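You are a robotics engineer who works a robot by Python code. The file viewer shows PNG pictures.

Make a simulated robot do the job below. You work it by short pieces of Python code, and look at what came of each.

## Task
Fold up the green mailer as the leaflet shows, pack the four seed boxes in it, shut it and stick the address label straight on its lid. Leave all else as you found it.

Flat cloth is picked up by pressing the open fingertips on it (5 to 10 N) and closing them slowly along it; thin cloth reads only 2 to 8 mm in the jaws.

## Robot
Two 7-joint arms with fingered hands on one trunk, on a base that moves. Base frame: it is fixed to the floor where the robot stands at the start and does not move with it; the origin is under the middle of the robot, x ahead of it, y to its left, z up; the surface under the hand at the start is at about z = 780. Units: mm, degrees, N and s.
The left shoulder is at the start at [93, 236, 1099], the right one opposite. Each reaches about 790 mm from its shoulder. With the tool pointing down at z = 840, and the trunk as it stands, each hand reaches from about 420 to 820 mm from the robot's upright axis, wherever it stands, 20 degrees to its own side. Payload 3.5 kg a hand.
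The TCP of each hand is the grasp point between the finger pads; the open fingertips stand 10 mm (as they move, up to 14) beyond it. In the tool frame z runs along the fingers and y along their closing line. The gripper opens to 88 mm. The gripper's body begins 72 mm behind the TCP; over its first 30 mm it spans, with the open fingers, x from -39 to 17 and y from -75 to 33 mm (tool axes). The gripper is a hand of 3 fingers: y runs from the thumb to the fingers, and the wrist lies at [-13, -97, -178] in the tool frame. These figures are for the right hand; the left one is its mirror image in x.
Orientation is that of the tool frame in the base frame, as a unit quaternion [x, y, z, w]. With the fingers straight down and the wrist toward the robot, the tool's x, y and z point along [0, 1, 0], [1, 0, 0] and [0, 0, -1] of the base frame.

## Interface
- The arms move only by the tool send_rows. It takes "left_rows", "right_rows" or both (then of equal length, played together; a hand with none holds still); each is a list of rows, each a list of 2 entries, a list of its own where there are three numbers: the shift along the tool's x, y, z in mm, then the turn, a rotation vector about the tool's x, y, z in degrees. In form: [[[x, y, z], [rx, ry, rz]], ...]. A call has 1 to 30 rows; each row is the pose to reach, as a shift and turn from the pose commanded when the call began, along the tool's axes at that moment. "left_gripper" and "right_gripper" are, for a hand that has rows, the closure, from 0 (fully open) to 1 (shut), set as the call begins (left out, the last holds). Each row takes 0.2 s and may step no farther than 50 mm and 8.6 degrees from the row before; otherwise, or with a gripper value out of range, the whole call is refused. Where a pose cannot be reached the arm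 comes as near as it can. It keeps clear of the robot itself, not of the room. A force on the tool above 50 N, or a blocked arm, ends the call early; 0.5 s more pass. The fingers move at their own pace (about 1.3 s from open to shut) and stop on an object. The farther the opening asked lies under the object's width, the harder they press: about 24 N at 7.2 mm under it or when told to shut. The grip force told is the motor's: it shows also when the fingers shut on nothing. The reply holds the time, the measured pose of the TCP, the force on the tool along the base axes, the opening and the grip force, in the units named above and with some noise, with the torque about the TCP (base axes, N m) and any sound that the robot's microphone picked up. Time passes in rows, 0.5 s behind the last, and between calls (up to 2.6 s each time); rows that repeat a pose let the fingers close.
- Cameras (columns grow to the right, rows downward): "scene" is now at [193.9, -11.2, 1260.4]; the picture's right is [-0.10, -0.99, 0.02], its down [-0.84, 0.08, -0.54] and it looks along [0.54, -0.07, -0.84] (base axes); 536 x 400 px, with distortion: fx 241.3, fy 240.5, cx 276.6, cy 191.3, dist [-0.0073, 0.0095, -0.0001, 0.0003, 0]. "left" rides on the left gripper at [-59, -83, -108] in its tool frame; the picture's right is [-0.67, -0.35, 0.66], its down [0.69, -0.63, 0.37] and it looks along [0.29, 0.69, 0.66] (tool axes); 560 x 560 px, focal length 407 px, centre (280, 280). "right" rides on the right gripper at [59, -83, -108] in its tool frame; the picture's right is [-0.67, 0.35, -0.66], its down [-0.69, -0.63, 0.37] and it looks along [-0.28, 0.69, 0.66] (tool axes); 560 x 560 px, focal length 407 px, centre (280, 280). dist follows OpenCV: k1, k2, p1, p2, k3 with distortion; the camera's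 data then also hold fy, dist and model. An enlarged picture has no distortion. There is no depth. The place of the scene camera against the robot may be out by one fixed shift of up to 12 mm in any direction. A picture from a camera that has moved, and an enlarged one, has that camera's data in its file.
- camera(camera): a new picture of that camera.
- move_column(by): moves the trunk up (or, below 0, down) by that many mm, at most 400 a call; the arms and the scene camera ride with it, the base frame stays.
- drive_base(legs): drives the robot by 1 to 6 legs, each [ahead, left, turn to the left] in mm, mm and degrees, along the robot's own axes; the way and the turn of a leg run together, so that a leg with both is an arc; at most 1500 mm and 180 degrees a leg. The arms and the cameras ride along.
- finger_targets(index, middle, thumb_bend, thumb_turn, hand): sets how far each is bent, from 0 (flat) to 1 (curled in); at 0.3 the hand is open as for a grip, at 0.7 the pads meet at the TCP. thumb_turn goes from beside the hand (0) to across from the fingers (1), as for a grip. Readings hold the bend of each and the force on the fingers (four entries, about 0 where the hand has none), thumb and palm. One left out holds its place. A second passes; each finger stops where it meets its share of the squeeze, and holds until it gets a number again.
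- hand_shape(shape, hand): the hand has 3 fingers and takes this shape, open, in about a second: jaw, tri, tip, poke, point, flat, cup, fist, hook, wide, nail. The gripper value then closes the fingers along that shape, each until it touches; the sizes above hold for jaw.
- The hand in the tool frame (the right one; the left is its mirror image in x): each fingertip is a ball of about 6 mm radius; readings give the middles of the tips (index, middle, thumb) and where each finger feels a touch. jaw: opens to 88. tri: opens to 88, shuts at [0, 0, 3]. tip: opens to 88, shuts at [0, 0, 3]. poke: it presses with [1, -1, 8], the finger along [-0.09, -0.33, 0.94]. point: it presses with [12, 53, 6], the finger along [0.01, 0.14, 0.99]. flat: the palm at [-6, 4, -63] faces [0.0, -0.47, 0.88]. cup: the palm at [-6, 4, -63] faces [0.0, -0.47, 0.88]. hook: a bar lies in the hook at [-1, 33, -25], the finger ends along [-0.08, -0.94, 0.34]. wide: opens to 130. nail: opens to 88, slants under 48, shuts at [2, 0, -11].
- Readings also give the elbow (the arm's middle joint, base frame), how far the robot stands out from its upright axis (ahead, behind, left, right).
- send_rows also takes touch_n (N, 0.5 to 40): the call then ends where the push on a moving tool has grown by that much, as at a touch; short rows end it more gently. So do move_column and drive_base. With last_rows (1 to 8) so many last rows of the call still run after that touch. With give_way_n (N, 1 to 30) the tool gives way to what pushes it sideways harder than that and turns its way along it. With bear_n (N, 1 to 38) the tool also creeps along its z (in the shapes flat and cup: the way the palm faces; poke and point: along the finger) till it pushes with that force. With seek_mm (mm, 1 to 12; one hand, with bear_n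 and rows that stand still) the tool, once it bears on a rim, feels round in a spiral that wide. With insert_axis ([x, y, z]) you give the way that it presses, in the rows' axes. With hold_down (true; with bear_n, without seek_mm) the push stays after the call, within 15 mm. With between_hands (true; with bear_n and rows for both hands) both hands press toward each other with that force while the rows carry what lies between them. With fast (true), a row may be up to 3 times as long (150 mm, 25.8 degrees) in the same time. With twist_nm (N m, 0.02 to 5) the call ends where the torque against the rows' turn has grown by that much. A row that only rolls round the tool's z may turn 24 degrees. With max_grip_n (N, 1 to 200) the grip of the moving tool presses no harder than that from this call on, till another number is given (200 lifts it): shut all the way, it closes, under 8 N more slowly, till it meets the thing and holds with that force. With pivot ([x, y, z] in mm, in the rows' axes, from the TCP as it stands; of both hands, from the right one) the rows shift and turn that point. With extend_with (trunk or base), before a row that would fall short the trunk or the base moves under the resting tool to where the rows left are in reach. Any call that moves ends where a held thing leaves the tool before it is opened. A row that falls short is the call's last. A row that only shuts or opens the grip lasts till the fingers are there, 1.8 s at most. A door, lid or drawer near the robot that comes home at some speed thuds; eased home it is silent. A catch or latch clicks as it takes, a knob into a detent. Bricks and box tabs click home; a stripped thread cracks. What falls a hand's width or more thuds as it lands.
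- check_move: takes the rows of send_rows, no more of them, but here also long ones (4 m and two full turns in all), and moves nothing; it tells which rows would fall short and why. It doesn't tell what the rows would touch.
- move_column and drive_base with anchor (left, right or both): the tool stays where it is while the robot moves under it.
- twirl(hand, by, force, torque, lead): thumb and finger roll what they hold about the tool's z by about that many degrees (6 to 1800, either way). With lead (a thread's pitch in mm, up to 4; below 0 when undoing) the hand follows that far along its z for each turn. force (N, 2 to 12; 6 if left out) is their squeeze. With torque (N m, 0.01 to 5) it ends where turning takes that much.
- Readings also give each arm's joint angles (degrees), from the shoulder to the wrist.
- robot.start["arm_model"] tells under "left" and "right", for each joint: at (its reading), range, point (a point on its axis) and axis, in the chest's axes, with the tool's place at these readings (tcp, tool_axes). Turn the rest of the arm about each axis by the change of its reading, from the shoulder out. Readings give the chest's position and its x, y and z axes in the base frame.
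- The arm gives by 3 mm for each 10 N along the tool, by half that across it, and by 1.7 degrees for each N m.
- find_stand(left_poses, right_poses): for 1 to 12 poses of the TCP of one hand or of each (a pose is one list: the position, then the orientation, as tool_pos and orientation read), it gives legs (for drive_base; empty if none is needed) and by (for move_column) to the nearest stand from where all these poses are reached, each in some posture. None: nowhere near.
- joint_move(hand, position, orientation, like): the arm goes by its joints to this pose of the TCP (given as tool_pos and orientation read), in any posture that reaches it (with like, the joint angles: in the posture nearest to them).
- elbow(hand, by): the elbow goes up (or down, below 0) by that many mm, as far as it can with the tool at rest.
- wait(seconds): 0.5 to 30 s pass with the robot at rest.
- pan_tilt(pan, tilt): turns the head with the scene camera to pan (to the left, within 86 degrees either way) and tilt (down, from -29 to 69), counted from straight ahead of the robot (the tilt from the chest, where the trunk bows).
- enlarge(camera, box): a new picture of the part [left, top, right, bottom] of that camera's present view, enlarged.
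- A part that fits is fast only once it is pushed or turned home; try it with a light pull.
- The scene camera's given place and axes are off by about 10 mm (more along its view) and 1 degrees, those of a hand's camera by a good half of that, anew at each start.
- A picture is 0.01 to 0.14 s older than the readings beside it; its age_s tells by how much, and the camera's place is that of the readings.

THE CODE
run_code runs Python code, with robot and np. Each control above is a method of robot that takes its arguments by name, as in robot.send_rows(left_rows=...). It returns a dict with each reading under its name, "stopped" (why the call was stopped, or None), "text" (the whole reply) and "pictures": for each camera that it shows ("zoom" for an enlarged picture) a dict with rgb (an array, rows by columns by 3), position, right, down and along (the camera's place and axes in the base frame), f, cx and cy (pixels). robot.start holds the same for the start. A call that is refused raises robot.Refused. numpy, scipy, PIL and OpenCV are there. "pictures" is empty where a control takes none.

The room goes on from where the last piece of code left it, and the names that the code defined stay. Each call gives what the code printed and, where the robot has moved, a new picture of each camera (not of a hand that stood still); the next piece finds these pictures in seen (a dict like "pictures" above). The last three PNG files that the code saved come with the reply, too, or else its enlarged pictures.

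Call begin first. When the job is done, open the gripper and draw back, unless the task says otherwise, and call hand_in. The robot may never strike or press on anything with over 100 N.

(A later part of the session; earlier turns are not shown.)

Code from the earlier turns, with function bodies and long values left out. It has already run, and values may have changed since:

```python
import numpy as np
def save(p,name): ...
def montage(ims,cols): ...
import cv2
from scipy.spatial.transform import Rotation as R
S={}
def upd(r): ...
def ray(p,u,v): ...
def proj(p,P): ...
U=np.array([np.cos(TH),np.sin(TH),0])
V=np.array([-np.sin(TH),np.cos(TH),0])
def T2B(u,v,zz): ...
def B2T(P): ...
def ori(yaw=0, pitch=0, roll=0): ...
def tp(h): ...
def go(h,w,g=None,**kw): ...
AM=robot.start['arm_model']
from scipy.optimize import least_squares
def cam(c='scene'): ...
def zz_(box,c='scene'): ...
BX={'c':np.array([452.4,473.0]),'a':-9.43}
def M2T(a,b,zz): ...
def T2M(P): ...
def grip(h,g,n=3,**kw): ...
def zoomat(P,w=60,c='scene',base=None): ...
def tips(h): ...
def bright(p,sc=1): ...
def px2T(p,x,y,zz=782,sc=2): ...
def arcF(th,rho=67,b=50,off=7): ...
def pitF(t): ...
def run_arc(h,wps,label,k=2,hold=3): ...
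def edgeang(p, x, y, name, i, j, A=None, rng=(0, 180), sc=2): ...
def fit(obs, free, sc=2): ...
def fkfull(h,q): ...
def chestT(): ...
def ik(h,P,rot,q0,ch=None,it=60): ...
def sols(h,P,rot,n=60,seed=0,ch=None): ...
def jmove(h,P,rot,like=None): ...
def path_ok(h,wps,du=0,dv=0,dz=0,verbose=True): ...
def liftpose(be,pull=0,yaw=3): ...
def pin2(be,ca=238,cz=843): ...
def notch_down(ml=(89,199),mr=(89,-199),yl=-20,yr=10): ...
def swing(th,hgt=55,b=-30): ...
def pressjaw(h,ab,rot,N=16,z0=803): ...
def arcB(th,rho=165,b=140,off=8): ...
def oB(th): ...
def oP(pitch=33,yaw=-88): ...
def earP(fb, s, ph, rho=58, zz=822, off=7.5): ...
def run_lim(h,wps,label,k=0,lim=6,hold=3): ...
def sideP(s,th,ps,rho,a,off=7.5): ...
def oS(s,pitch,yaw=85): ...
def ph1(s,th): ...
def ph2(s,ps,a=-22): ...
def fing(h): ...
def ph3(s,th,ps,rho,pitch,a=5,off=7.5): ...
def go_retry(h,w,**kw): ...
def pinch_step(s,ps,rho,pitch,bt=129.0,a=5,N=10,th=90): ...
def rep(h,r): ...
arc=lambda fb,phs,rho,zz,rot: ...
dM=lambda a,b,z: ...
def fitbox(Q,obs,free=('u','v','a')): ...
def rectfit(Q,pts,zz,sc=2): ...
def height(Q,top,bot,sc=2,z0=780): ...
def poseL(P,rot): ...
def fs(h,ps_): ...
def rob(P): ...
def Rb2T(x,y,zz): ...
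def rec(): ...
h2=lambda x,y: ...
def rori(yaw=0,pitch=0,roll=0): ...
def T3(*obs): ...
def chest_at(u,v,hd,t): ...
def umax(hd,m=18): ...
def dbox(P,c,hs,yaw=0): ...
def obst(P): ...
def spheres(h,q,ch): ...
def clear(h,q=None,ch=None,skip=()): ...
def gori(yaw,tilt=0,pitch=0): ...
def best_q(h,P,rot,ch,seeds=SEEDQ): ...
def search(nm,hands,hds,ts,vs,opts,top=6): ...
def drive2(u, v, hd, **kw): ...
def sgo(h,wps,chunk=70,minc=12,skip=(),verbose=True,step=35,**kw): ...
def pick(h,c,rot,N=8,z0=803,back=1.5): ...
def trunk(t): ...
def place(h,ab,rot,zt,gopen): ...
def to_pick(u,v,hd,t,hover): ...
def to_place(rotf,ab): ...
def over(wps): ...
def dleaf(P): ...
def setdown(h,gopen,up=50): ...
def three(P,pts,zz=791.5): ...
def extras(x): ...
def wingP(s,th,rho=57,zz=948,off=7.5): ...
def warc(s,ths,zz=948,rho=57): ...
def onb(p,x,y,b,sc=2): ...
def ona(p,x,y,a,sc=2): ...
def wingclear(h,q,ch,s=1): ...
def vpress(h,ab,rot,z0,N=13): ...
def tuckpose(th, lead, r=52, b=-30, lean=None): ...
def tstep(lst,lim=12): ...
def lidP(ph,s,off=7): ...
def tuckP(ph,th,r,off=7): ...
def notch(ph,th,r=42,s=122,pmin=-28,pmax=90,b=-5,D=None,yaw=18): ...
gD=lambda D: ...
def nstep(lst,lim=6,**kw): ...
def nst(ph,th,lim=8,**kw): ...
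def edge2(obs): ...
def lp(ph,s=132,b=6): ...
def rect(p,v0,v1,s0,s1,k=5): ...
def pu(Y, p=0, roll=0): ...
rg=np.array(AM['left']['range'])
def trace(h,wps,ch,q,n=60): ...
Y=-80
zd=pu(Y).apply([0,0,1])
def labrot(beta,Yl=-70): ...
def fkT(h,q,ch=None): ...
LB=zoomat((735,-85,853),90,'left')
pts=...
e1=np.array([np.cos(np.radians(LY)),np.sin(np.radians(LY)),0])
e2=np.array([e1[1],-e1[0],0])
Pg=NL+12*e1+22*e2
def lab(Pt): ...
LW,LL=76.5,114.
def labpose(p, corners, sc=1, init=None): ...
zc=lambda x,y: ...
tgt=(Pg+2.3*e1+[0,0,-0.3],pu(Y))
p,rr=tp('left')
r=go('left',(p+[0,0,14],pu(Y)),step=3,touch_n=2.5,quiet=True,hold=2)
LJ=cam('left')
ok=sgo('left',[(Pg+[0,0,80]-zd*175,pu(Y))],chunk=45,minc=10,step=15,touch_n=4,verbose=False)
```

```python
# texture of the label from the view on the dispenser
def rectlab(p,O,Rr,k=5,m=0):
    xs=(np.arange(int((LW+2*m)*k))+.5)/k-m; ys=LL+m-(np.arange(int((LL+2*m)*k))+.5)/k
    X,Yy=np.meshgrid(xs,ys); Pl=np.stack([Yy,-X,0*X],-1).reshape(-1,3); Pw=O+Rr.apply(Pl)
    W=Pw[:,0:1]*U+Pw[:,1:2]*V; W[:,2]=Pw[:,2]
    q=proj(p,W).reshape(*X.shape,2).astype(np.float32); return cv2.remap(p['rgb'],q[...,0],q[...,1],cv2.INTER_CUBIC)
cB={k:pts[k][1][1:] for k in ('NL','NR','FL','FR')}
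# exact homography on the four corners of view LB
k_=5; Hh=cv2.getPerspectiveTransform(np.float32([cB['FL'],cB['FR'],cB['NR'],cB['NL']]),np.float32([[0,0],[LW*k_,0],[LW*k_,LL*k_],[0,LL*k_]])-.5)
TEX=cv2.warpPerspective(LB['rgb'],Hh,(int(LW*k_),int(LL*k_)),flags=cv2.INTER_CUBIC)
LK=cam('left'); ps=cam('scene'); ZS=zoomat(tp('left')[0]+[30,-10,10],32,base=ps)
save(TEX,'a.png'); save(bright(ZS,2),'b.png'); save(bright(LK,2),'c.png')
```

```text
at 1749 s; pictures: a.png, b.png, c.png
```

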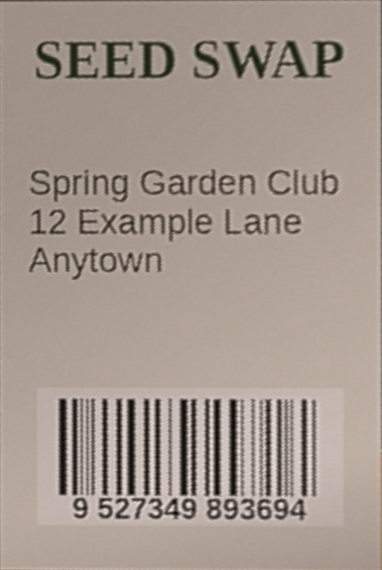

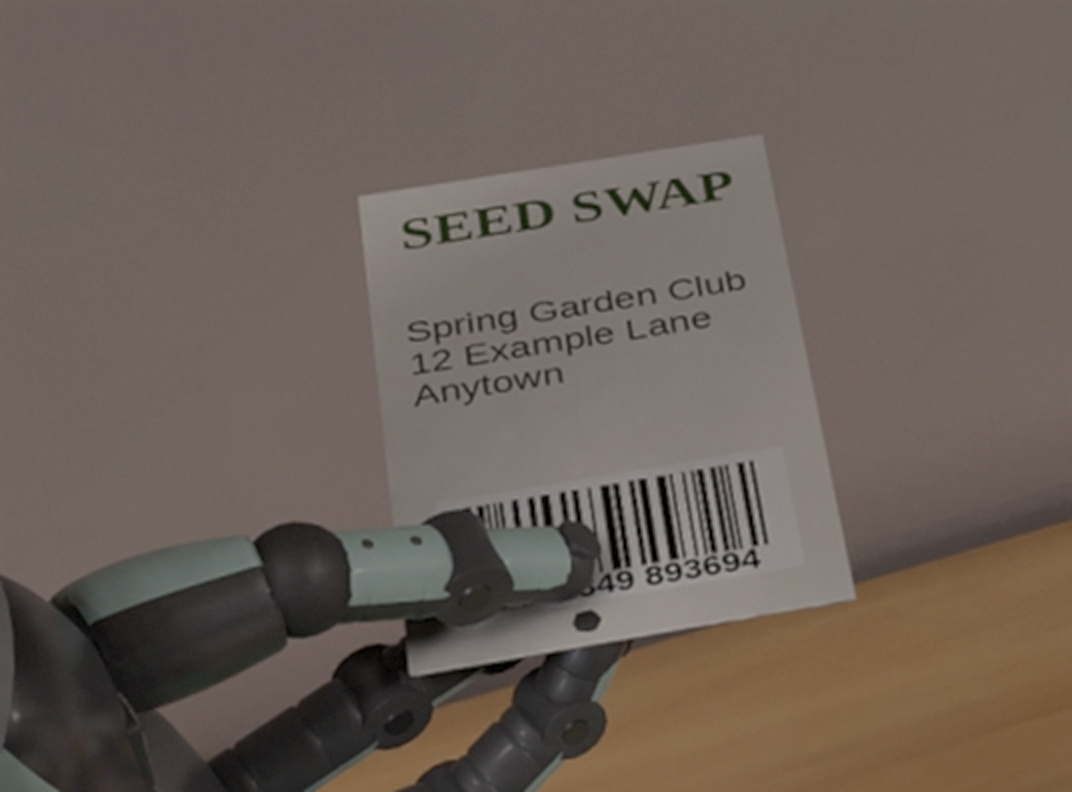

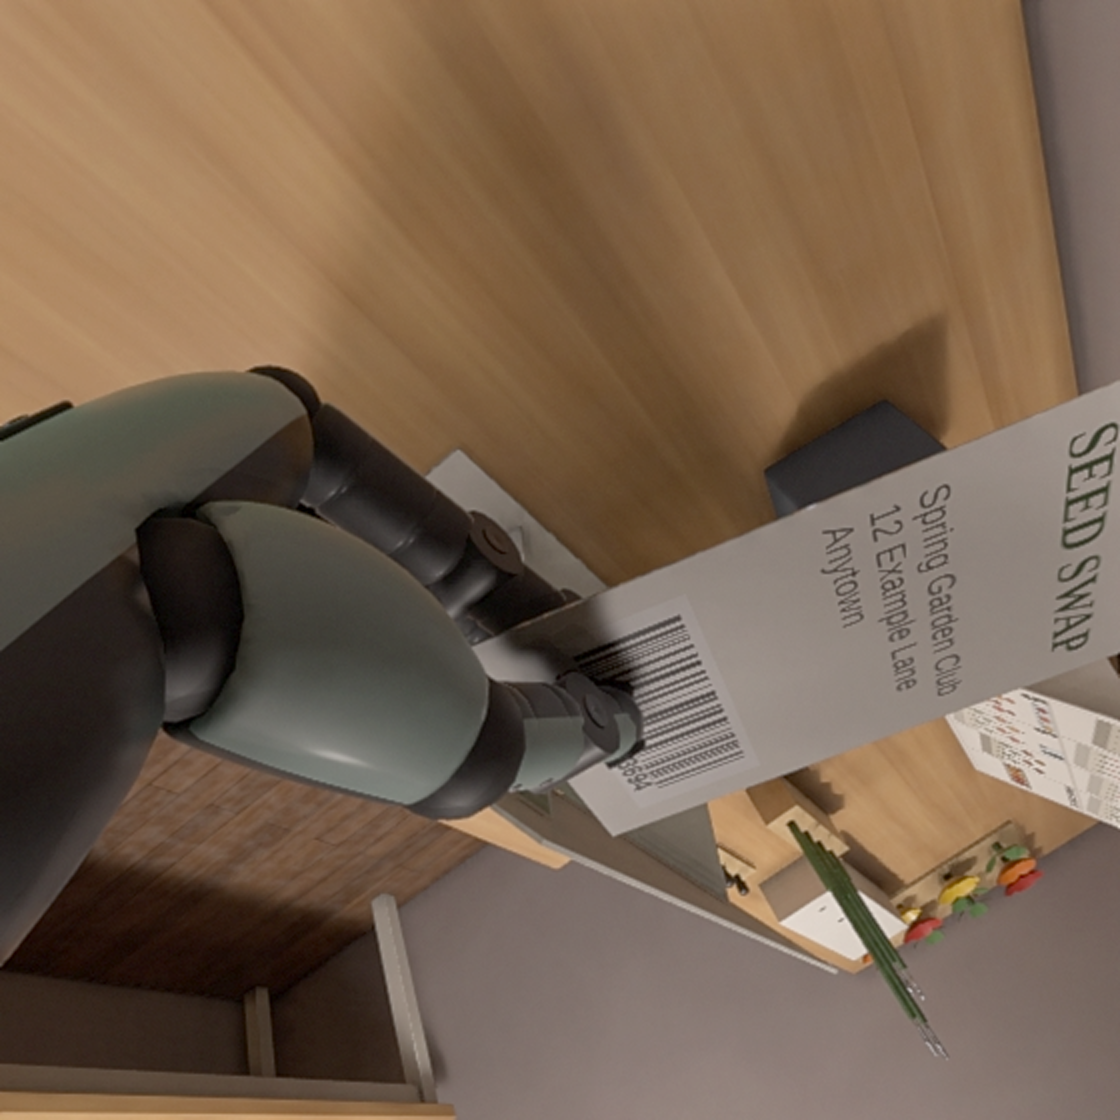

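```python
def hp(im,s=1.6):
    g=cv2.cvtColor(im,cv2.COLOR_RGB2GRAY).astype(np.float32); bg=cv2.GaussianBlur(cv2.dilate(g,np.ones((15,15))),(0,0),10)
    return cv2.GaussianBlur(g/(bg+1),(0,0),s)
TH_=hp(TEX,2.2); MK=np.zeros(TH_.shape,bool); MK[25:290,18:362]=True; MK[380:440,18:362]=True; MK[440:530,235:350]=True
my,mx=np.nonzero(MK[::3,::3]); my*=3; mx*=3; Ploc=np.stack([LL-(my+.5)/5,-(mx+.5)/5,0*mx],-1); tv=TH_[my,mx]
def track(p,O,Rr,verbose=True):
    for sg in (5,3,2.2):
      T_=hp(TEX,sg); t_=T_[my,mx]
      for it in range(2):
        k=5;m=10; I=hp(rectlab(p,O,Rr,k,m),sg)
        from scipy.ndimage import map_coordinates as mc
        Cc=B2T(p['position']); n0=Rr.apply([0,0,1]); O0=O.copy(); R0_=Rr
        W=O0+R0_.apply(Ploc); Wb=W[:,0:1]*U+W[:,1:2]*V; Wb[:,2]=W[:,2]; q=proj(p,Wb); vis=(q[:,0]>4)&(q[:,0]<p['rgb'].shape[1]-5)&(q[:,1]>4)&(q[:,1]<p['rgb'].shape[0]-5)
        def f(x):
            Pw=O0+x[:3]+(R.from_rotvec(x[3:])*R0_).apply(Ploc[vis]); d=Pw-Cc; s=((O0-Cc)@n0)/(d@n0); Lc=R0_.inv().apply(Cc+d*s[:,None]-O0)
            v=mc(I,[(LL+m-Lc[:,0])*k-.5,(-Lc[:,1]+m)*k-.5],order=1,mode='nearest'); tt=t_[vis]
            A=np.c_[tt,np.ones_like(tt)]; return v-A@np.linalg.lstsq(A,v,rcond=None)[0]
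        s=least_squares(f,np.zeros(6),x_scale=[1,1,1,.01,.01,.01],diff_step=None,loss='soft_l1',f_scale=.05,jac=lambda x:np.array([(f(x+e)-f(x-e))/(2*np.abs(e).sum()) for e in np.diag([.05]*3+[5e-4]*3)]).T,max_nfev=25)
        O=O0+s.x[:3]; Rr=R.from_rotvec(s.x[3:])*R0_
    if verbose: print('NL',O.round(1),'ypr',Rr.as_euler('ZYX',degrees=True).round(1),'rms',np.sqrt((s.fun**2).mean()).round(3))
    return O,Rr
def pnp(p,pairs,O0,R0_,sc=2):
    def f(x):
        Rr=R.from_rotvec(x[3:])*R0_
        return np.concatenate([proj(p,T2B(*(O0+x[:3]+Rr.apply([LL-ty/5,-tx/5,0]))))[0]-((np.array(xy)+.5)/sc-.5) for (tx,ty),xy in pairs])
    s=least_squares(f,np.zeros(6)+1e-4,x_scale=[1,1,1,.01,.01,.01]); Rr=R.from_rotvec(s.x[3:])*R0_
    print('NL',(O0+s.x[:3]).round(1),'ypr',Rr.as_euler('ZYX',degrees=True).round(1),'res',f(s.x).round(1)); return O0+s.x[:3],Rr
p_,r_=tp('left'); Og=p_-13*e1-22*e2; Rg=R.from_euler('ZYX',[-10,-10,0],degrees=True)
O1,R1=pnp(LK,[((37,388),(685,595)),((344,388),(760,765)),((344,527),(637,806)),((382.5,570),(612,835)),((30,272),(824,528)),((338,188),(953,692)),((318,80),(1054,640))],Og,Rg)
O2,R2=track(LK,O1,R1)
O3,R3=labpose(ZS,{'NL':(408,677),'NR':(856,599),'FL':(358,196),'FR':(763,135)},sc=2,init=(O2,R2))
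save(montage([TEX,rectlab(LK,O2,R2)],2),'a.png')
IH=(r_.inv().apply(O2-p_),r_.inv()*R2); print('in hand',IH[0].round(1),IH[1].as_matrix().round(3))
# finger joints of the index from the hand camera
def ontoolx(p,x,y,xt):
    o,d=ray(p,(x+.5)/2-.5,(y+.5)/2-.5); o=r_.inv().apply(B2T(o)-p_); d=r_.inv().apply(B2T(d)); return (o+d*(xt-o[0])/d[0]).round(1)
print('PIP',ontoolx(LK,496,542,-13),'DIP',ontoolx(LK,568,598,-12),'thumbIP',ontoolx(LK,597,712,-8))
```

```text
NL [ 616.7  381.7 1128. ] ypr [-11.7  -9.5  -1.2] res [-0.6 -0.9  0.4 -1.   0.4  1.1  0.2  0.   0.5  0.8 -2.4 -0.4  1.4  0.4]
NL [ 616.6  378.7 1125.5] ypr [-12.1  -9.5  -2.2] rms 0.03
NL [ 612.6  378.9 1121.2] ypr [-11.7  -9.8  -2.4] res [ 0.2 -0.4 -0.2  0.3 -0.3  0.4  0.3 -0.3]
in hand [  1.    1.6 -27.5] [[-0.912 -0.387  0.138]
 [-0.165  0.035 -0.986]
 [ 0.377 -0.921 -0.096]]
PIP [-13.   14.6 -27.2] DIP [-12.   10.1 -10.3] thumbIP [ -8.  -13.6 -11.6]
at 1749 s; pictures: a.png
```

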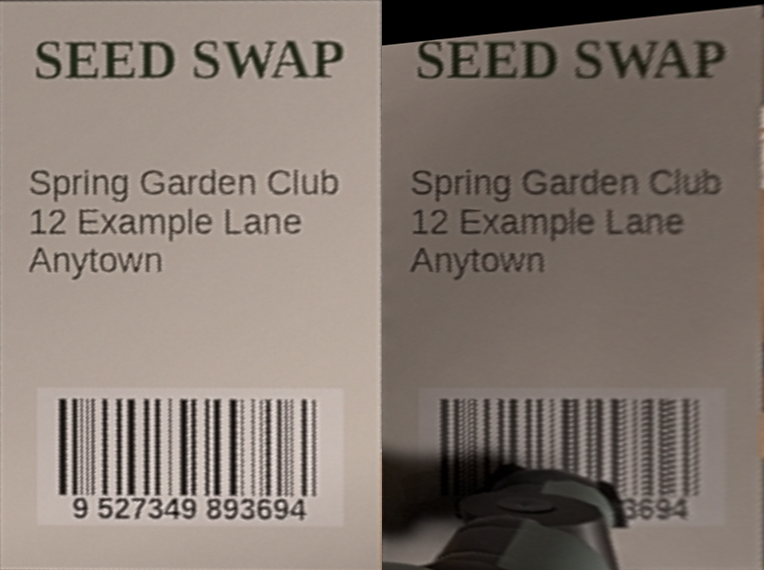

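```python
ZL=858.5
def labtarget(beta,dz=0,da=0,db=0,dyaw=0,roll=0):
    Rl=R.from_euler('ZYX',[BX['a']+dyaw,beta,roll],degrees=True); far=M2T(LL/2+da,-20+db,ZL+0.6+dz)
    return far-Rl.apply([LL,-LW/2,0]),Rl
def hand4(O,Rl):
    Rh=Rl*IH[1].inv(); return O-Rh.apply(IH[0]),Rh
wl=hand4(*labtarget(23)); print(T2M(wl[0]).round(1),wl[1].apply([0,0,1]).round(2),wl[1].apply([0,1,0]).round(2))
for nm,o in (('wrist',(13,-97,-178)),('cam',(-59,-83,-108)),('midPIP',(9,36,-30)),('idxPIP',(-6,25,-28)),('midDIP',(9,20,-8)),('MCP',(0,20,-75))): print(nm,T2M(wl[0]+wl[1].apply(o)).round())
rr_=np.array(AM['right']['range']); res=[]
for hd in (0,-10,-20,-30,-40):
  for u in (-150,-80,-20):
    if u>umax(hd,25): continue
    for v in (660,760,860,940):
      for t in (-230,-280):
        ch=chest_at(u,v,hd,t); q,ok,pts_=ik('left',*wl,[70,40,-90,105,40,-40,-80],ch,it=100)
        if not ok: continue
        q2,ok2,pts2=ik('right',M2T(50,-20,868),ori(70,12),[70,45,-50,80,110,-70,-20],ch,it=100)
        if not ok2: continue
        m=np.minimum(q-rg[:,0],rg[:,1]-q).min(); m2=np.minimum(q2-rr_[:,0],rr_[:,1]-q2).min()
        res.append((round(min(m,m2,abs(q[5]),abs(q2[5]))),hd,u,v,t,q.round().tolist(),q2.round().tolist(),pts_[3].round().tolist(),pts2[3].round().tolist()))
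for x in sorted(res,key=lambda x:-x[0])[:12]: print(x)
```

```text
[-37.8  -6.8 898.1] [ 0.3  -0.92 -0.24] [-0.54  0.04 -0.84]
wrist [ -51.  149. 1028.]
cam [ 20. 113. 965.]
midPIP [-73.  19. 879.]
idxPIP [-55.  22. 881.]
midDIP [-58.  -2. 887.]
MCP [-72.  63. 899.]
(35, -20, -20, 860, -230, [89.0, 30.0, -93.0, 106.0, 59.0, -35.0, -90.0], [56.0, 47.0, -46.0, 81.0, 128.0, -75.0, -42.0], [420.0, 991.0, 1126.0], [113.0, 382.0, 1030.0])
(34, -30, -20, 860, -280, [74.0, 37.0, -92.0, 106.0, 46.0, -35.0, -84.0], [62.0, 23.0, -50.0, 50.0, 130.0, -82.0, -57.0], [431.0, 982.0, 1137.0], [111.0, 455.0, 1071.0])
(29, -20, -20, 760, -280, [76.0, 43.0, -97.0, 115.0, 45.0, -29.0, -92.0], [53.0, 33.0, -52.0, 78.0, 115.0, -65.0, -40.0], [405.0, 985.0, 1151.0], [127.0, 337.0, 1049.0])
(28, -10, -20, 760, -230, [91.0, 36.0, -98.0, 115.0, 59.0, -28.0, -98.0], [49.0, 54.0, -46.0, 101.0, 112.0, -60.0, -26.0], [392.0, 991.0, 1146.0], [153.0, 283.0, 1027.0])
(28, -30, -20, 860, -230, [82.0, 42.0, -89.0, 116.0, 52.0, -42.0, -80.0], [65.0, 31.0, -50.0, 66.0, 129.0, -81.0, -46.0], [453.0, 981.0, 1113.0], [108.0, 417.0, 1032.0])
(27, -30, -80, 860, -230, [88.0, 46.0, -96.0, 108.0, 60.0, -27.0, -94.0], [76.0, 17.0, -47.0, 34.0, 133.0, -88.0, -57.0], [398.0, 988.0, 1149.0], [112.0, 480.0, 1061.0])
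(26, -20, -20, 860, -280, [82.0, 25.0, -98.0, 97.0, 54.0, -26.0, -93.0], [52.0, 39.0, -47.0, 68.0, 128.0, -75.0, -52.0], [397.0, 986.0, 1154.0], [111.0, 412.0, 1062.0])
(26, -20, -20, 940, -230, [94.0, 16.0, -94.0, 87.0, 71.0, -29.0, -99.0], [57.0, 49.0, -43.0, 68.0, 138.0, -85.0, -51.0], [394.0, 996.0, 1133.0], [107.0, 453.0, 1042.0])
(26, -30, -20, 940, -230, [88.0, 29.0, -90.0, 98.0, 59.0, -37.0, -86.0], [68.0, 32.0, -47.0, 50.0, 138.0, -92.0, -55.0], [433.0, 988.0, 1119.0], [113.0, 493.0, 1048.0])
(25, -10, -20, 860, -230, [97.0, 18.0, -97.0, 96.0, 70.0, -25.0, -102.0], [44.0, 61.0, -40.0, 92.0, 129.0, -68.0, -42.0], [381.0, 993.0, 1147.0], [120.0, 356.0, 1043.0])
(23, -10, -80, 940, -230, [96.0, 3.0, -93.0, 62.0, 115.0, -30.0, -149.0], [54.0, 55.0, -39.0, 62.0, 141.0, -85.0, -54.0], [289.0, 1006.0, 1122.0], [109.0, 461.0, 1050.0])
(22, -10, -20, 940, -230, [101.0, 3.0, -99.0, 75.0, 92.0, -22.0, -121.0], [43.0, 65.0, -37.0, 81.0, 141.0, -78.0, -53.0], [348.0, 998.0, 1147.0], [109.0, 427.0, 1055.0])
at 1749 s; pictures: none, as the robot has not moved
```

```python
ST=(-25,850,-25); print(umax(-25,25))
chH=chest_at(*ST,-440)
wl=hand4(*labtarget(12,dz=50+200)); qL,ok,_=ik('left',*wl,[85,33,-92,106,55,-35,-87],chH,it=100); print(qL.round(),ok,wl[0].round())
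wr=(M2T(30,-230,930+200),ori(70,12)); qR,ok,_=ik('right',*wr,[56,47,-46,81,128,-75,-42],chH,it=100); print(qR.round(),ok)
for h,q1 in (('right',qR),('left',qL)):
    q0=np.array(S[h+'_joint angles']); C,c=chestT()
    for t in np.linspace(0,1,7):
        q=q0+(q1-q0)*t; p_,Rm,pts_,_=fkfull(h,q); Pq=C@p_+c; print(h,q.round(),Pq.round(),rob(Pq).round(),'elb',rob(C@pts_[3]+c).round(),'n',(C@Rm@[0,-1,0]).round(2))
```

```text
-0.06786371176860939
[ 83.  34. -94. 108.  52. -41. -85.] True [ 334.  582. 1129.]
[  77.   29.  -60.    2.  164. -121.  -67.] False
right [ -8.  -6. -26. 136.   8. -66.  16.] [  31.   88. 1157.] [ 389.  -61. 1157.] elb [  -8. -195. 1068.] n [-0.36  0.7  -0.62]
right [  6.  -0. -32. 113.  34. -75.   3.] [ 128.  117. 1046.] [ 378.   40. 1046.] elb [  63. -222. 1071.] n [-0.84  0.43 -0.32]
right [ 20.   6. -37.  91.  60. -84. -11.] [127. 136. 950.] [359.  43. 950.] elb [ 135. -244. 1093.] n [-1.    0.02  0.01]
right [ 35.  11. -43.  69.  86. -94. -25.] [ 64. 112. 904.] [372. -23. 904.] elb [ 201. -261. 1134.] n [-0.94 -0.29  0.19]
right [  49.   17.  -49.   47.  112. -103.  -39.] [-13.  50. 924.] [ 419. -111.  924.] elb [ 257. -273. 1192.] n [-0.89 -0.41  0.19]
right [  63.   23.  -54.   24.  138. -112.  -53.] [ -79.  -32. 1004.] [ 488. -190. 1004.] elb [ 297. -282. 1263.] n [-0.93 -0.36  0.05]
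right [  77.   29.  -60.    2.  164. -121.  -67.] [-137. -115. 1135.] [ 559. -262. 1135.] elb [ 317. -289. 1342.] n [-0.95 -0.26 -0.16]
left [ -5. 123. -76. 119. -73. -53.  19.] [ 622.  354. 1128.] [ 234.  569. 1128.] elb [  14.  510. 1504.] n [-0.    0.01  1.  ]
left [ 10. 108. -79. 117. -52. -51.   2.] [ 613.  285. 1090.] [ 301.  548. 1090.] elb [  18.  536. 1433.] n [0.03 0.15 0.99]
left [ 25.  93. -82. 115. -31. -49. -16.] [ 562.  196. 1054.] [ 379.  481. 1054.] elb [  59.  540. 1366.] n [0.14 0.19 0.97]
left [ 39.  78. -85. 113. -11. -47. -33.] [ 462.  101. 1040.] [ 454.  366. 1040.] elb [ 128.  517. 1320.] n [0.27 0.13 0.95]
left [ 54.  64. -88. 112.  10. -45. -50.] [ 321.   27. 1057.] [ 502.  214. 1057.] elb [ 207.  467. 1305.] n [ 0.36 -0.    0.93]
left [ 69.  49. -91. 110.  31. -43. -68.] [1.600e+02 1.000e+00 1.098e+03] [ 498.   51. 1098.] elb [ 276.  393. 1323.] n [ 0.34 -0.18  0.92]
left [ 83.  34. -94. 108.  52. -41. -85.] [   9.   36. 1139.] [ 437.  -91. 1139.] elb [ 319.  303. 1367.] n [ 0.18 -0.32  0.93]
at 1749 s; pictures: none, as the robot has not moved
```

```python
wr=(Rb2T(430,-300,1160),rori(85,12)); qR,ok,_=ik('right',*wr,[56,47,-46,81,128,-75,-42],it=100); print(qR.round(),ok)
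q0=np.array(S['right_joint angles']); plan=[]
for t in (0.33,0.66,1.0):
    q=q0+(qR-q0)*t; q[0]+=20*np.sin(np.pi*t); q[1]+=12*np.sin(np.pi*t)
    Pq,Rq=fkT('right',q); print(q.round(),Pq.round(),rob(Pq).round()); plan.append((Pq,Rq,q))
if ok and all(p[0][0]<170 for p in plan):
    for Pq,Rq,q in plan:
        try: r=jmove('right',Pq,Rq,like=q)
        except robot.Refused as e: print('refused',e); break
        if r['stopped']: break
    r=upd(robot.hand_shape(shape='poke',hand='right')); print(S['right_fingertips'],S['left_finger forces'])
```

```text
[ 39.  72. -37.  88. 150. -86. -48.] True
[ 25.  30. -30. 120.  55. -72.  -5.] [  35.   30. 1129.] [ 447.  -67. 1129.]
[ 41.  56. -33. 104. 102. -79. -26.] [ -94.  -21. 1144.] [ 474. -203. 1144.]
[ 39.  72. -37.  88. 150. -86. -48.] [-197.    5. 1160.] [ 430. -300. 1160.]
right p [  36.2   29.8 1129.4] z [ 0.14 -0.53 -0.84] y [ 0.96 -0.13  0.24] F [-0.8 -0.7 -0.7] gap 44.3 ff [0.1, 0.1, 0.1, 0.0, 0.0, 0.1] elb [-342.  230. 1168.]
   left_touch : [[-4.1, -1.1, 3.5], [8.8, 1.6, 1.7], [0.1, -1.6, 2.6]]
   stops so far : 1
[30.0, 38.0, -37.6, 122.0, 52.3, -66.5, 3.8]
right p [ -93.5  -21.4 1143.6] z [-0.03 -0.35 -0.94] y [ 1.    0.07 -0.06] F [-0.2  0.6 -0.9] gap 44.3 ff [0.2, 0.0, 0.0, 0.1, 0.0, 0.0] elb [-401.  207. 1266.]
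   left_touch : [[-4.0, -1.4, 3.3], [8.8, 1.0, 2.6], [-0.8, -1.4, 2.6]]
   stops so far : 1
[40.8, 57.2, -33.8, 106.5, 101.7, -77.8, -25.0]
right p [-197.1    4.8 1159.7] z [ 0.2   0.02 -0.98] y [0.97 0.09 0.21] F [-0.6 -0.  -0.4] gap 44.3 ff [0.0, 0.0, 0.1, 0.0, 0.0, 0.1] elb [-449.  240. 1315.]
   left_touch : [[-4.9, -0.4, 2.6], [8.6, 0.9, 1.7], [-0.4, -1.1, 3.1]]
   stops so far : 1
[37.8, 72.3, -35.1, 90.2, 149.8, -85.9, -46.5]
[[2.6, 5.0, 3.9], [-6.6, -2.3, -35.4], [8.5, 2.1, -32.1]] [3.3, 1.1, 0.0, 0.0, 4.3, 0.0]
at 1756 s; pictures: scene, right, left
```

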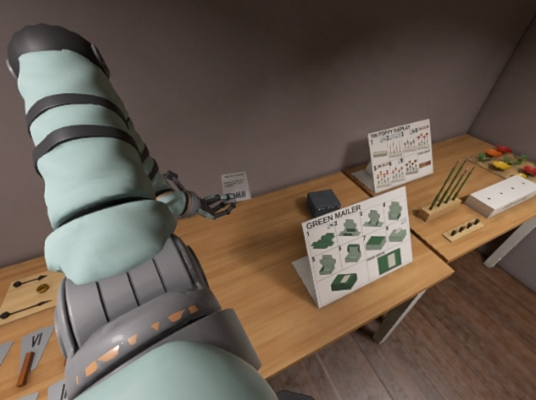

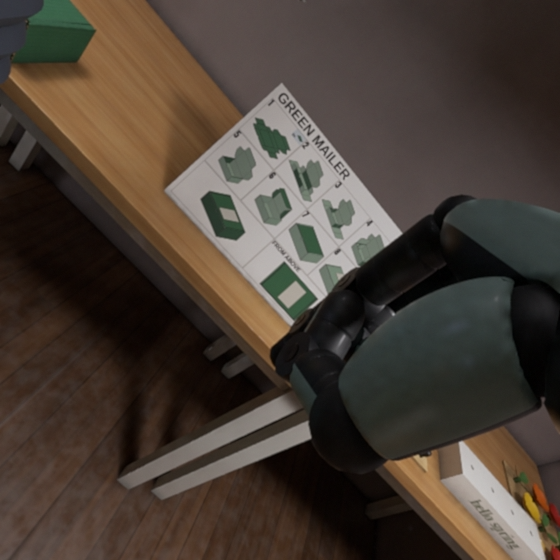

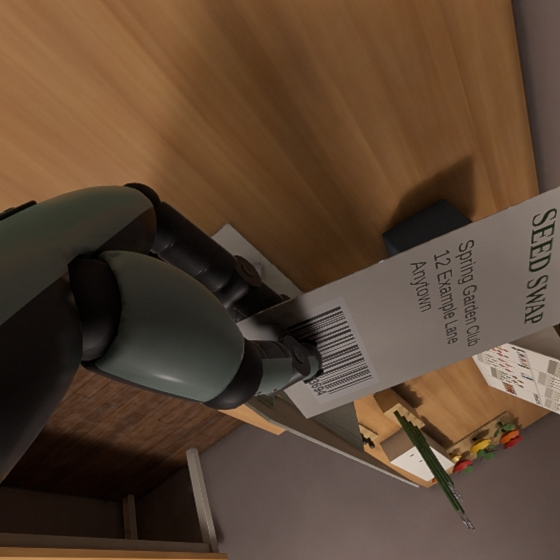

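```python
drive2(-45,850,-25); drive2(-25,850,-25); upd(robot.pan_tilt(pan=-8,tilt=52))
wl=hand4(*labtarget(8,dz=50+210,db=120)); qL,ok,_=ik('left',*wl,[83,34,-94,108,52,-41,-85],it=100); print(qL.round(),ok,wl[0].round())
q0=np.array(S['left_joint angles']); plan=[]
for t in (0.25,0.5,0.75,1.0):
    q=q0+(qL-q0)*t; q[0]+=6*np.sin(np.pi*t); q[1]+=6*np.sin(np.pi*t)
    Pq,Rq=fkT('left',q); print(q.round(),Pq.round(),Rq.apply([0,-1,0]).round(2)); plan.append((Pq,Rq,q))
print(tp('right')[0].round(),S['left_finger forces'])
```

```text
drive None (array([-45.19475556, 848.52032036]), np.float64(-25.799999999999997))
drive None (array([-21.25488134, 845.64587743]), np.float64(-25.9))
[ 75.  55. -95. 131.  38. -46. -81.] True [ 334.  702. 1132.]
[ 19. 110. -81. 122. -46. -52.  -6.] [ 512. 1177. 1134.] [-0.2   0.12  0.97]
[ 41.  95. -86. 125. -18. -50. -31.] [ 545. 1035. 1130.] [-0.13  0.23  0.96]
[ 59.  76. -90. 128.  10. -48. -56.] [ 492.  848. 1128.] [0.12 0.22 0.97]
[ 75.  55. -95. 131.  38. -46. -81.] [ 334.  702. 1132.] [ 0.3  -0.04  0.95]
[ 231.  395. 1159.] [3.1, 1.3, 0.0, 0.0, 4.3, 0.0]
at 1763 s; pictures: scene, right, left
```

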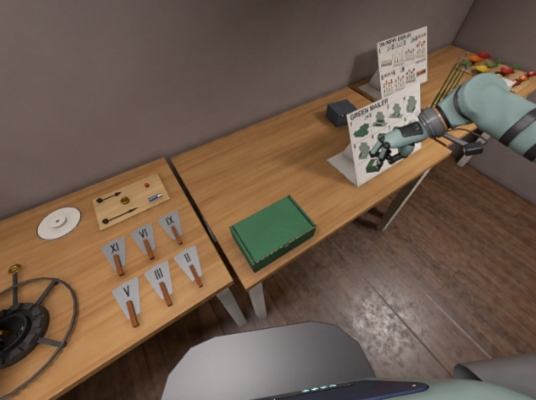

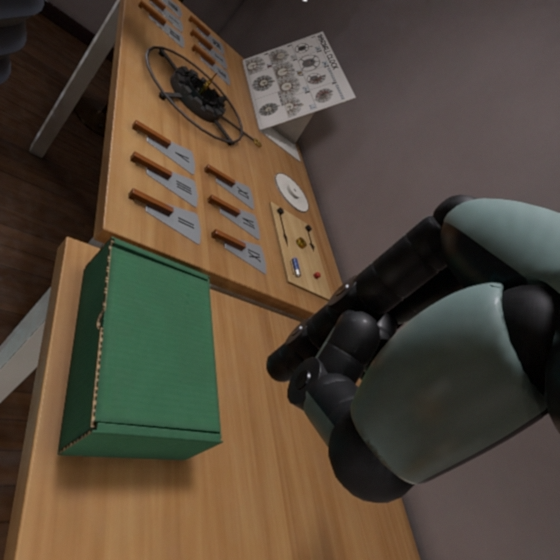

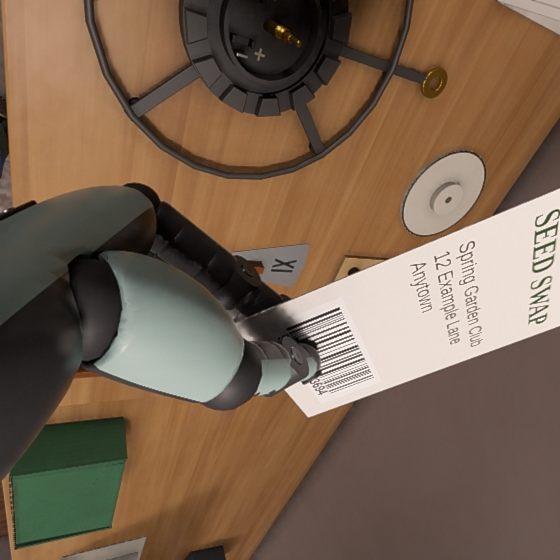

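```python
ps=cam('scene'); ZB=zoomat(M2T(0,0,840),55,base=ps); PRb=cam('right')
ok=sgo('left',[(p[0],p[1]) for p in plan],chunk=120,minc=-100,step=22,astep=4)
print(S['left_finger forces']); save(bright(ZB,2),'a.png'); save(bright(PRb,2),'b.png')
```

```text
[ 509. 1178. 1135.] [5.0, 111.0, -67.0, 122.0, -46.0, -53.0, -4.0] {'leaf': 969, 'disp': 1236, 'wall': 528, 'table': 303, 'tray': 521} err 2.9
[ 530. 1107. 1131.] [11.0, 103.0, -62.0, 124.0, -31.0, -47.0, -23.0] {'leaf': 924, 'disp': 1163, 'wall': 507, 'table': 300, 'tray': 458} err 2.4
[ 543. 1035. 1131.] [20.0, 94.0, -61.0, 126.0, -14.0, -47.0, -40.0] {'leaf': 853, 'disp': 1093, 'wall': 494, 'table': 304, 'tray': 400} err 1.8
[ 521.  942. 1129.] [31.0, 86.0, -65.0, 129.0, 2.0, -46.0, -58.0] {'leaf': 775, 'disp': 1022, 'wall': 509, 'table': 308, 'tray': 342} err 2.6
[ 493.  845. 1127.] [44.0, 75.0, -72.0, 128.0, 16.0, -49.0, -68.0] {'leaf': 695, 'disp': 950, 'wall': 512, 'table': 310, 'tray': 289} err 3.2
[ 410.  777. 1130.] [54.0, 68.0, -80.0, 134.0, 30.0, -51.0, -80.0] {'leaf': 661, 'disp': 929, 'wall': 552, 'table': 323, 'tray': 274} err 3.0
[ 335.  702. 1134.] [66.0, 56.0, -86.0, 132.0, 43.0, -51.0, -89.0] {'leaf': 618, 'disp': 898, 'wall': 534, 'table': 334, 'tray': 262} err 2.4
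[3.0, 0.9, 0.0, 0.0, 3.9, 0.0]
at 1775 s; pictures: scene, left, a.png, b.png
```

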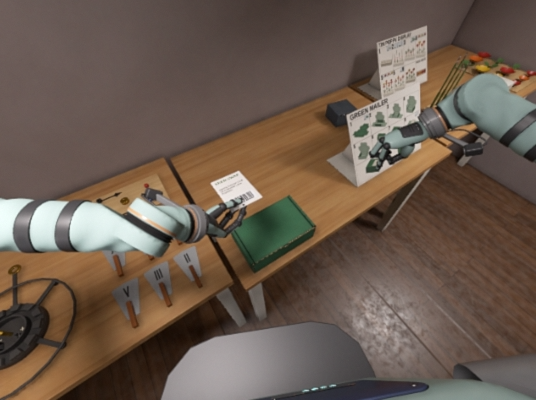

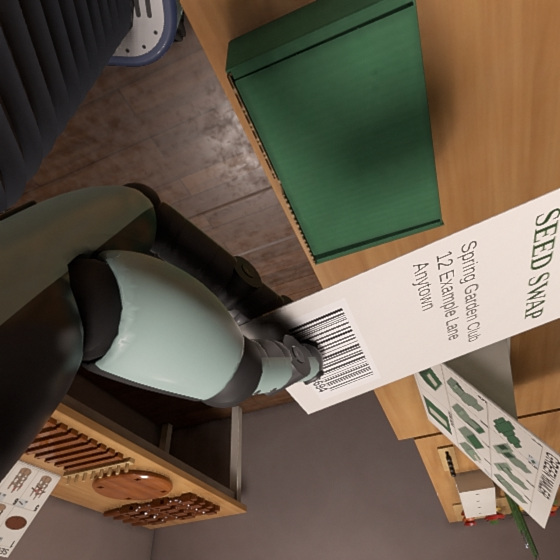

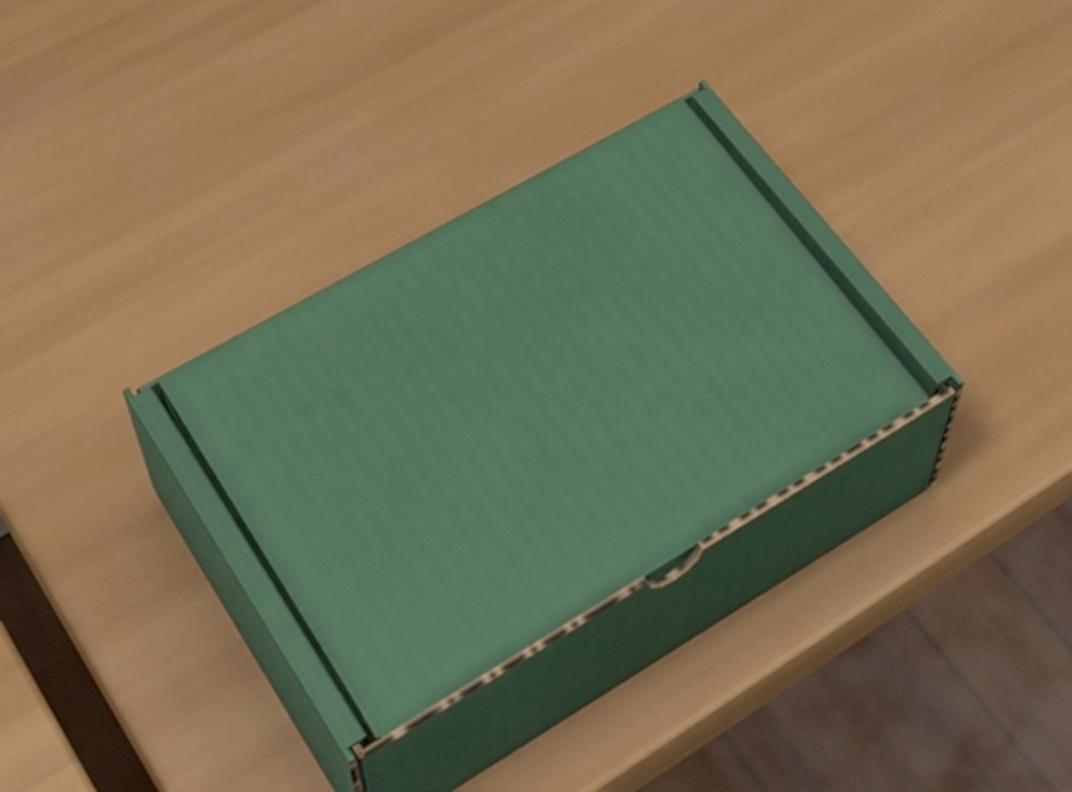

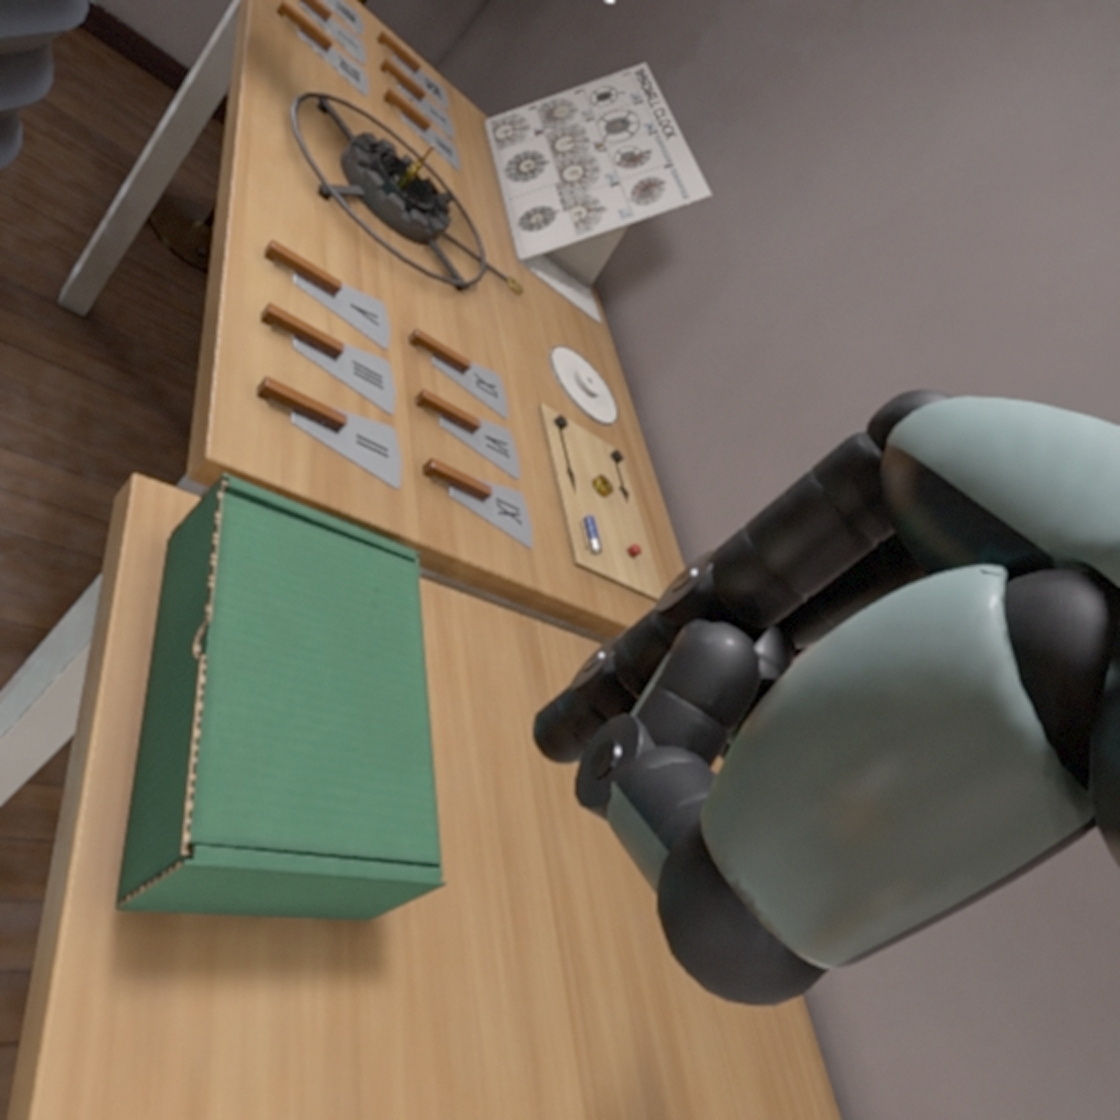

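```python
PLb=cam('left'); save(bright(PLb,2),'a.png')
trunk(-340); PLc=cam('left')
trunk(-245); print(S['left_joint angles'],S['right_joint angles'],S['left_finger forces'],clear('left'),clear('right'))
upd(robot.pan_tilt(pan=-8,tilt=45))
ps=cam('scene'); save(bright(PLc,2),'b.png')
```

```text
trunk None [-340.0, 115.0] [ 335.  701. 1034.] [ 231.  393. 1061.]
trunk None [-245.0, 210.0] [334. 701. 940.] [231. 394. 967.]
[79.2, 57.8, -93.6, 139.7, 36.5, -55.4, -74.7] [29.2, 72.6, -16.0, 99.5, 146.3, -90.2, -38.6] [3.0, 1.0, 0.0, 0.0, 3.9, 0.1] {'leaf': 588, 'disp': 856, 'wall': 496, 'table': 141, 'tray': 84} {'leaf': 284, 'disp': 584, 'wall': 730, 'table': 248, 'tray': 194}
at 1780 s; pictures: scene, right, left, a.png, b.png
```

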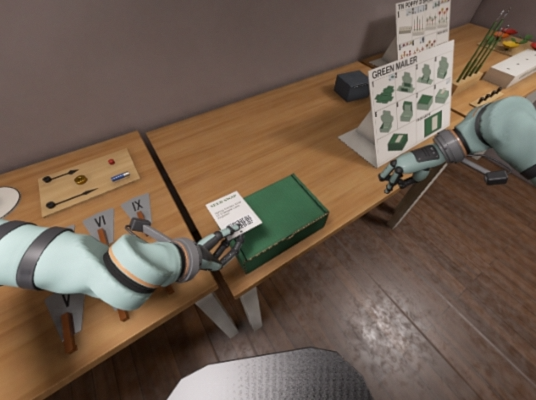

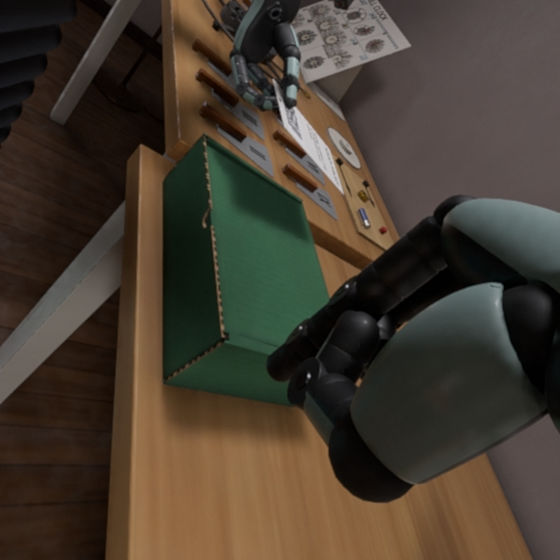

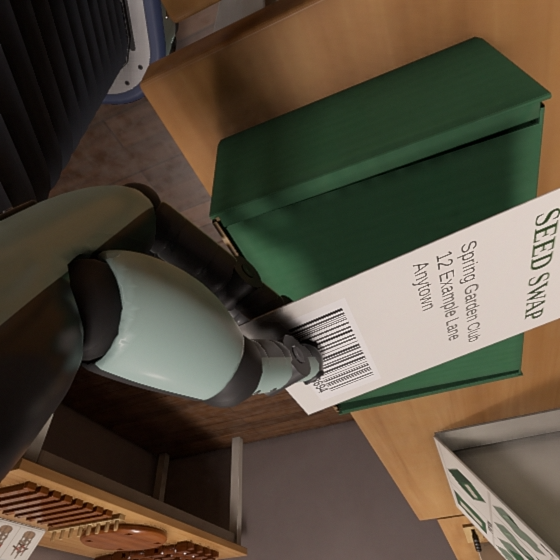

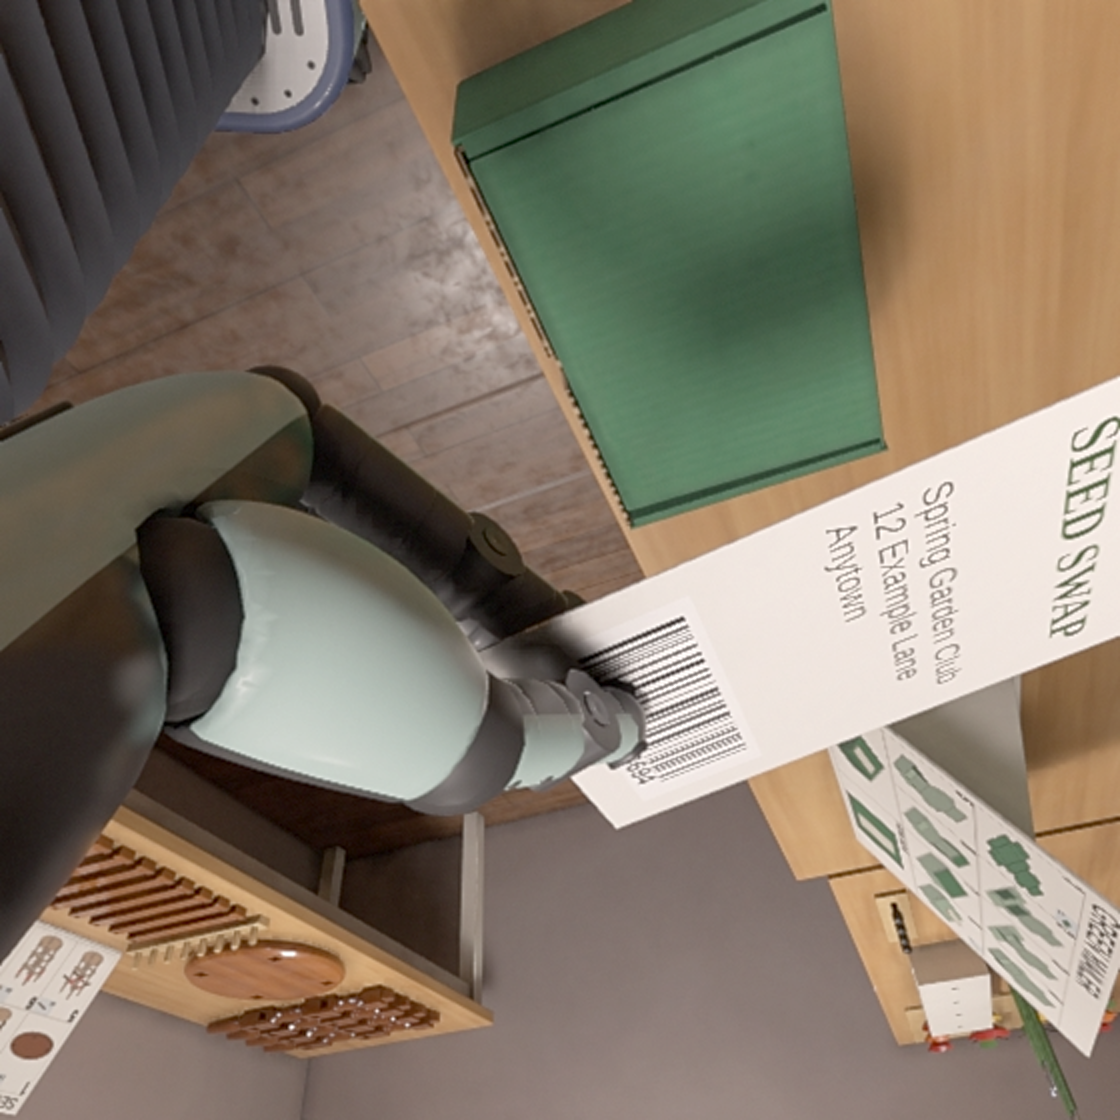

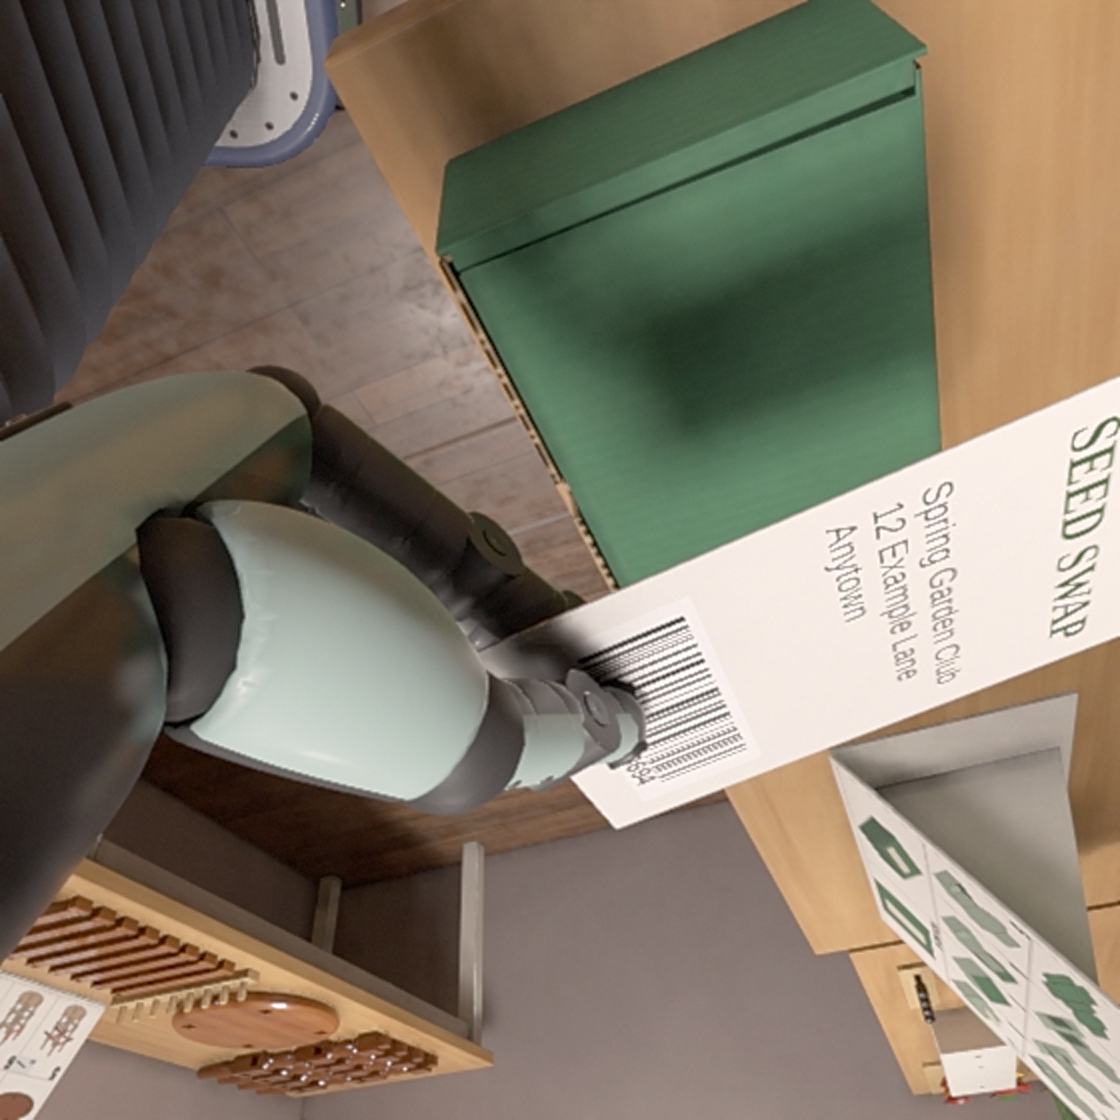

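```python
PLd=cam('left')
cor={'NL':[(PLb,452,143),(PLc,437,253),(PLd,420.5,436.5),(ZB,350,755),(PRb,221,474)],
'NR':[(PLb,633,528),(PLd,680,828),(ZB,964,382),(PRb,187,858)],
'FL':[(PLc,928,50),(PLd,1102,190),(ZB,123,391),(PRb,418,555)],
'FR':[(PLb,887,449),(PLd,1046,748),(ZB,704,80),(PRb,444,884)]}
CC={}
for k,o in cor.items():
    CC[k],res=T3(*o); print(k,T2M(CC[k]).round(1),res,[T2M(np.r_[px2T(*x,zz=859.5),0])[:2].round(1).tolist() for x in o])
def inhand(p=None):
    global IH
    p=p or cam('left'); p_,r_=tp('left'); O,Rr=track(p,p_+r_.apply(IH[0]),r_*IH[1]); old=IH; IH=(r_.inv().apply(O-p_),r_.inv()*Rr)
    print('in hand',IH[0].round(1),'change',np.degrees((old[1].inv()*IH[1]).as_rotvec()).round(1)); return O,Rr
O,Rl=inhand(PLd); save(montage([TEX,rectlab(PLd,O,Rl)],2),'a.png')
```

```text
NL [-78.4 122.7 855.2] [2.7, 1.6, 2.3, 3.1, 2.0] [[-75.4, 123.4], [-76.3, 124.1], [-76.2, 124.4], [-81.7, 124.2], [-81.9, 120.5]]
NR [ -78.2 -120.1  858.1] [2.5, 1.5, 5.9, 1.7] [[-75.1, -120.0], [-76.8, -118.9], [-82.9, -118.8], [-78.8, -119.0]]
FL [ 77.9 123.6 855.8] [4.8, 8.2, 5.5, 1.2] [[79.0, 123.1], [79.2, 124.6], [71.9, 126.1], [72.5, 119.3]]
FR [  77.1 -120.4  856.9] [1.7, 3.1, 3.7, 1.0] [[78.1, -119.8], [78.3, -117.1], [72.5, -118.1], [73.6, -121.1]]
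NL [324.7 725.9 943. ] ypr [-0.   8.8  2.4] rms 0.032
in hand [ -0.2   0.7 -27.3] change [2.2 0.7 0.5]
at 1780 s; pictures: a.png
```

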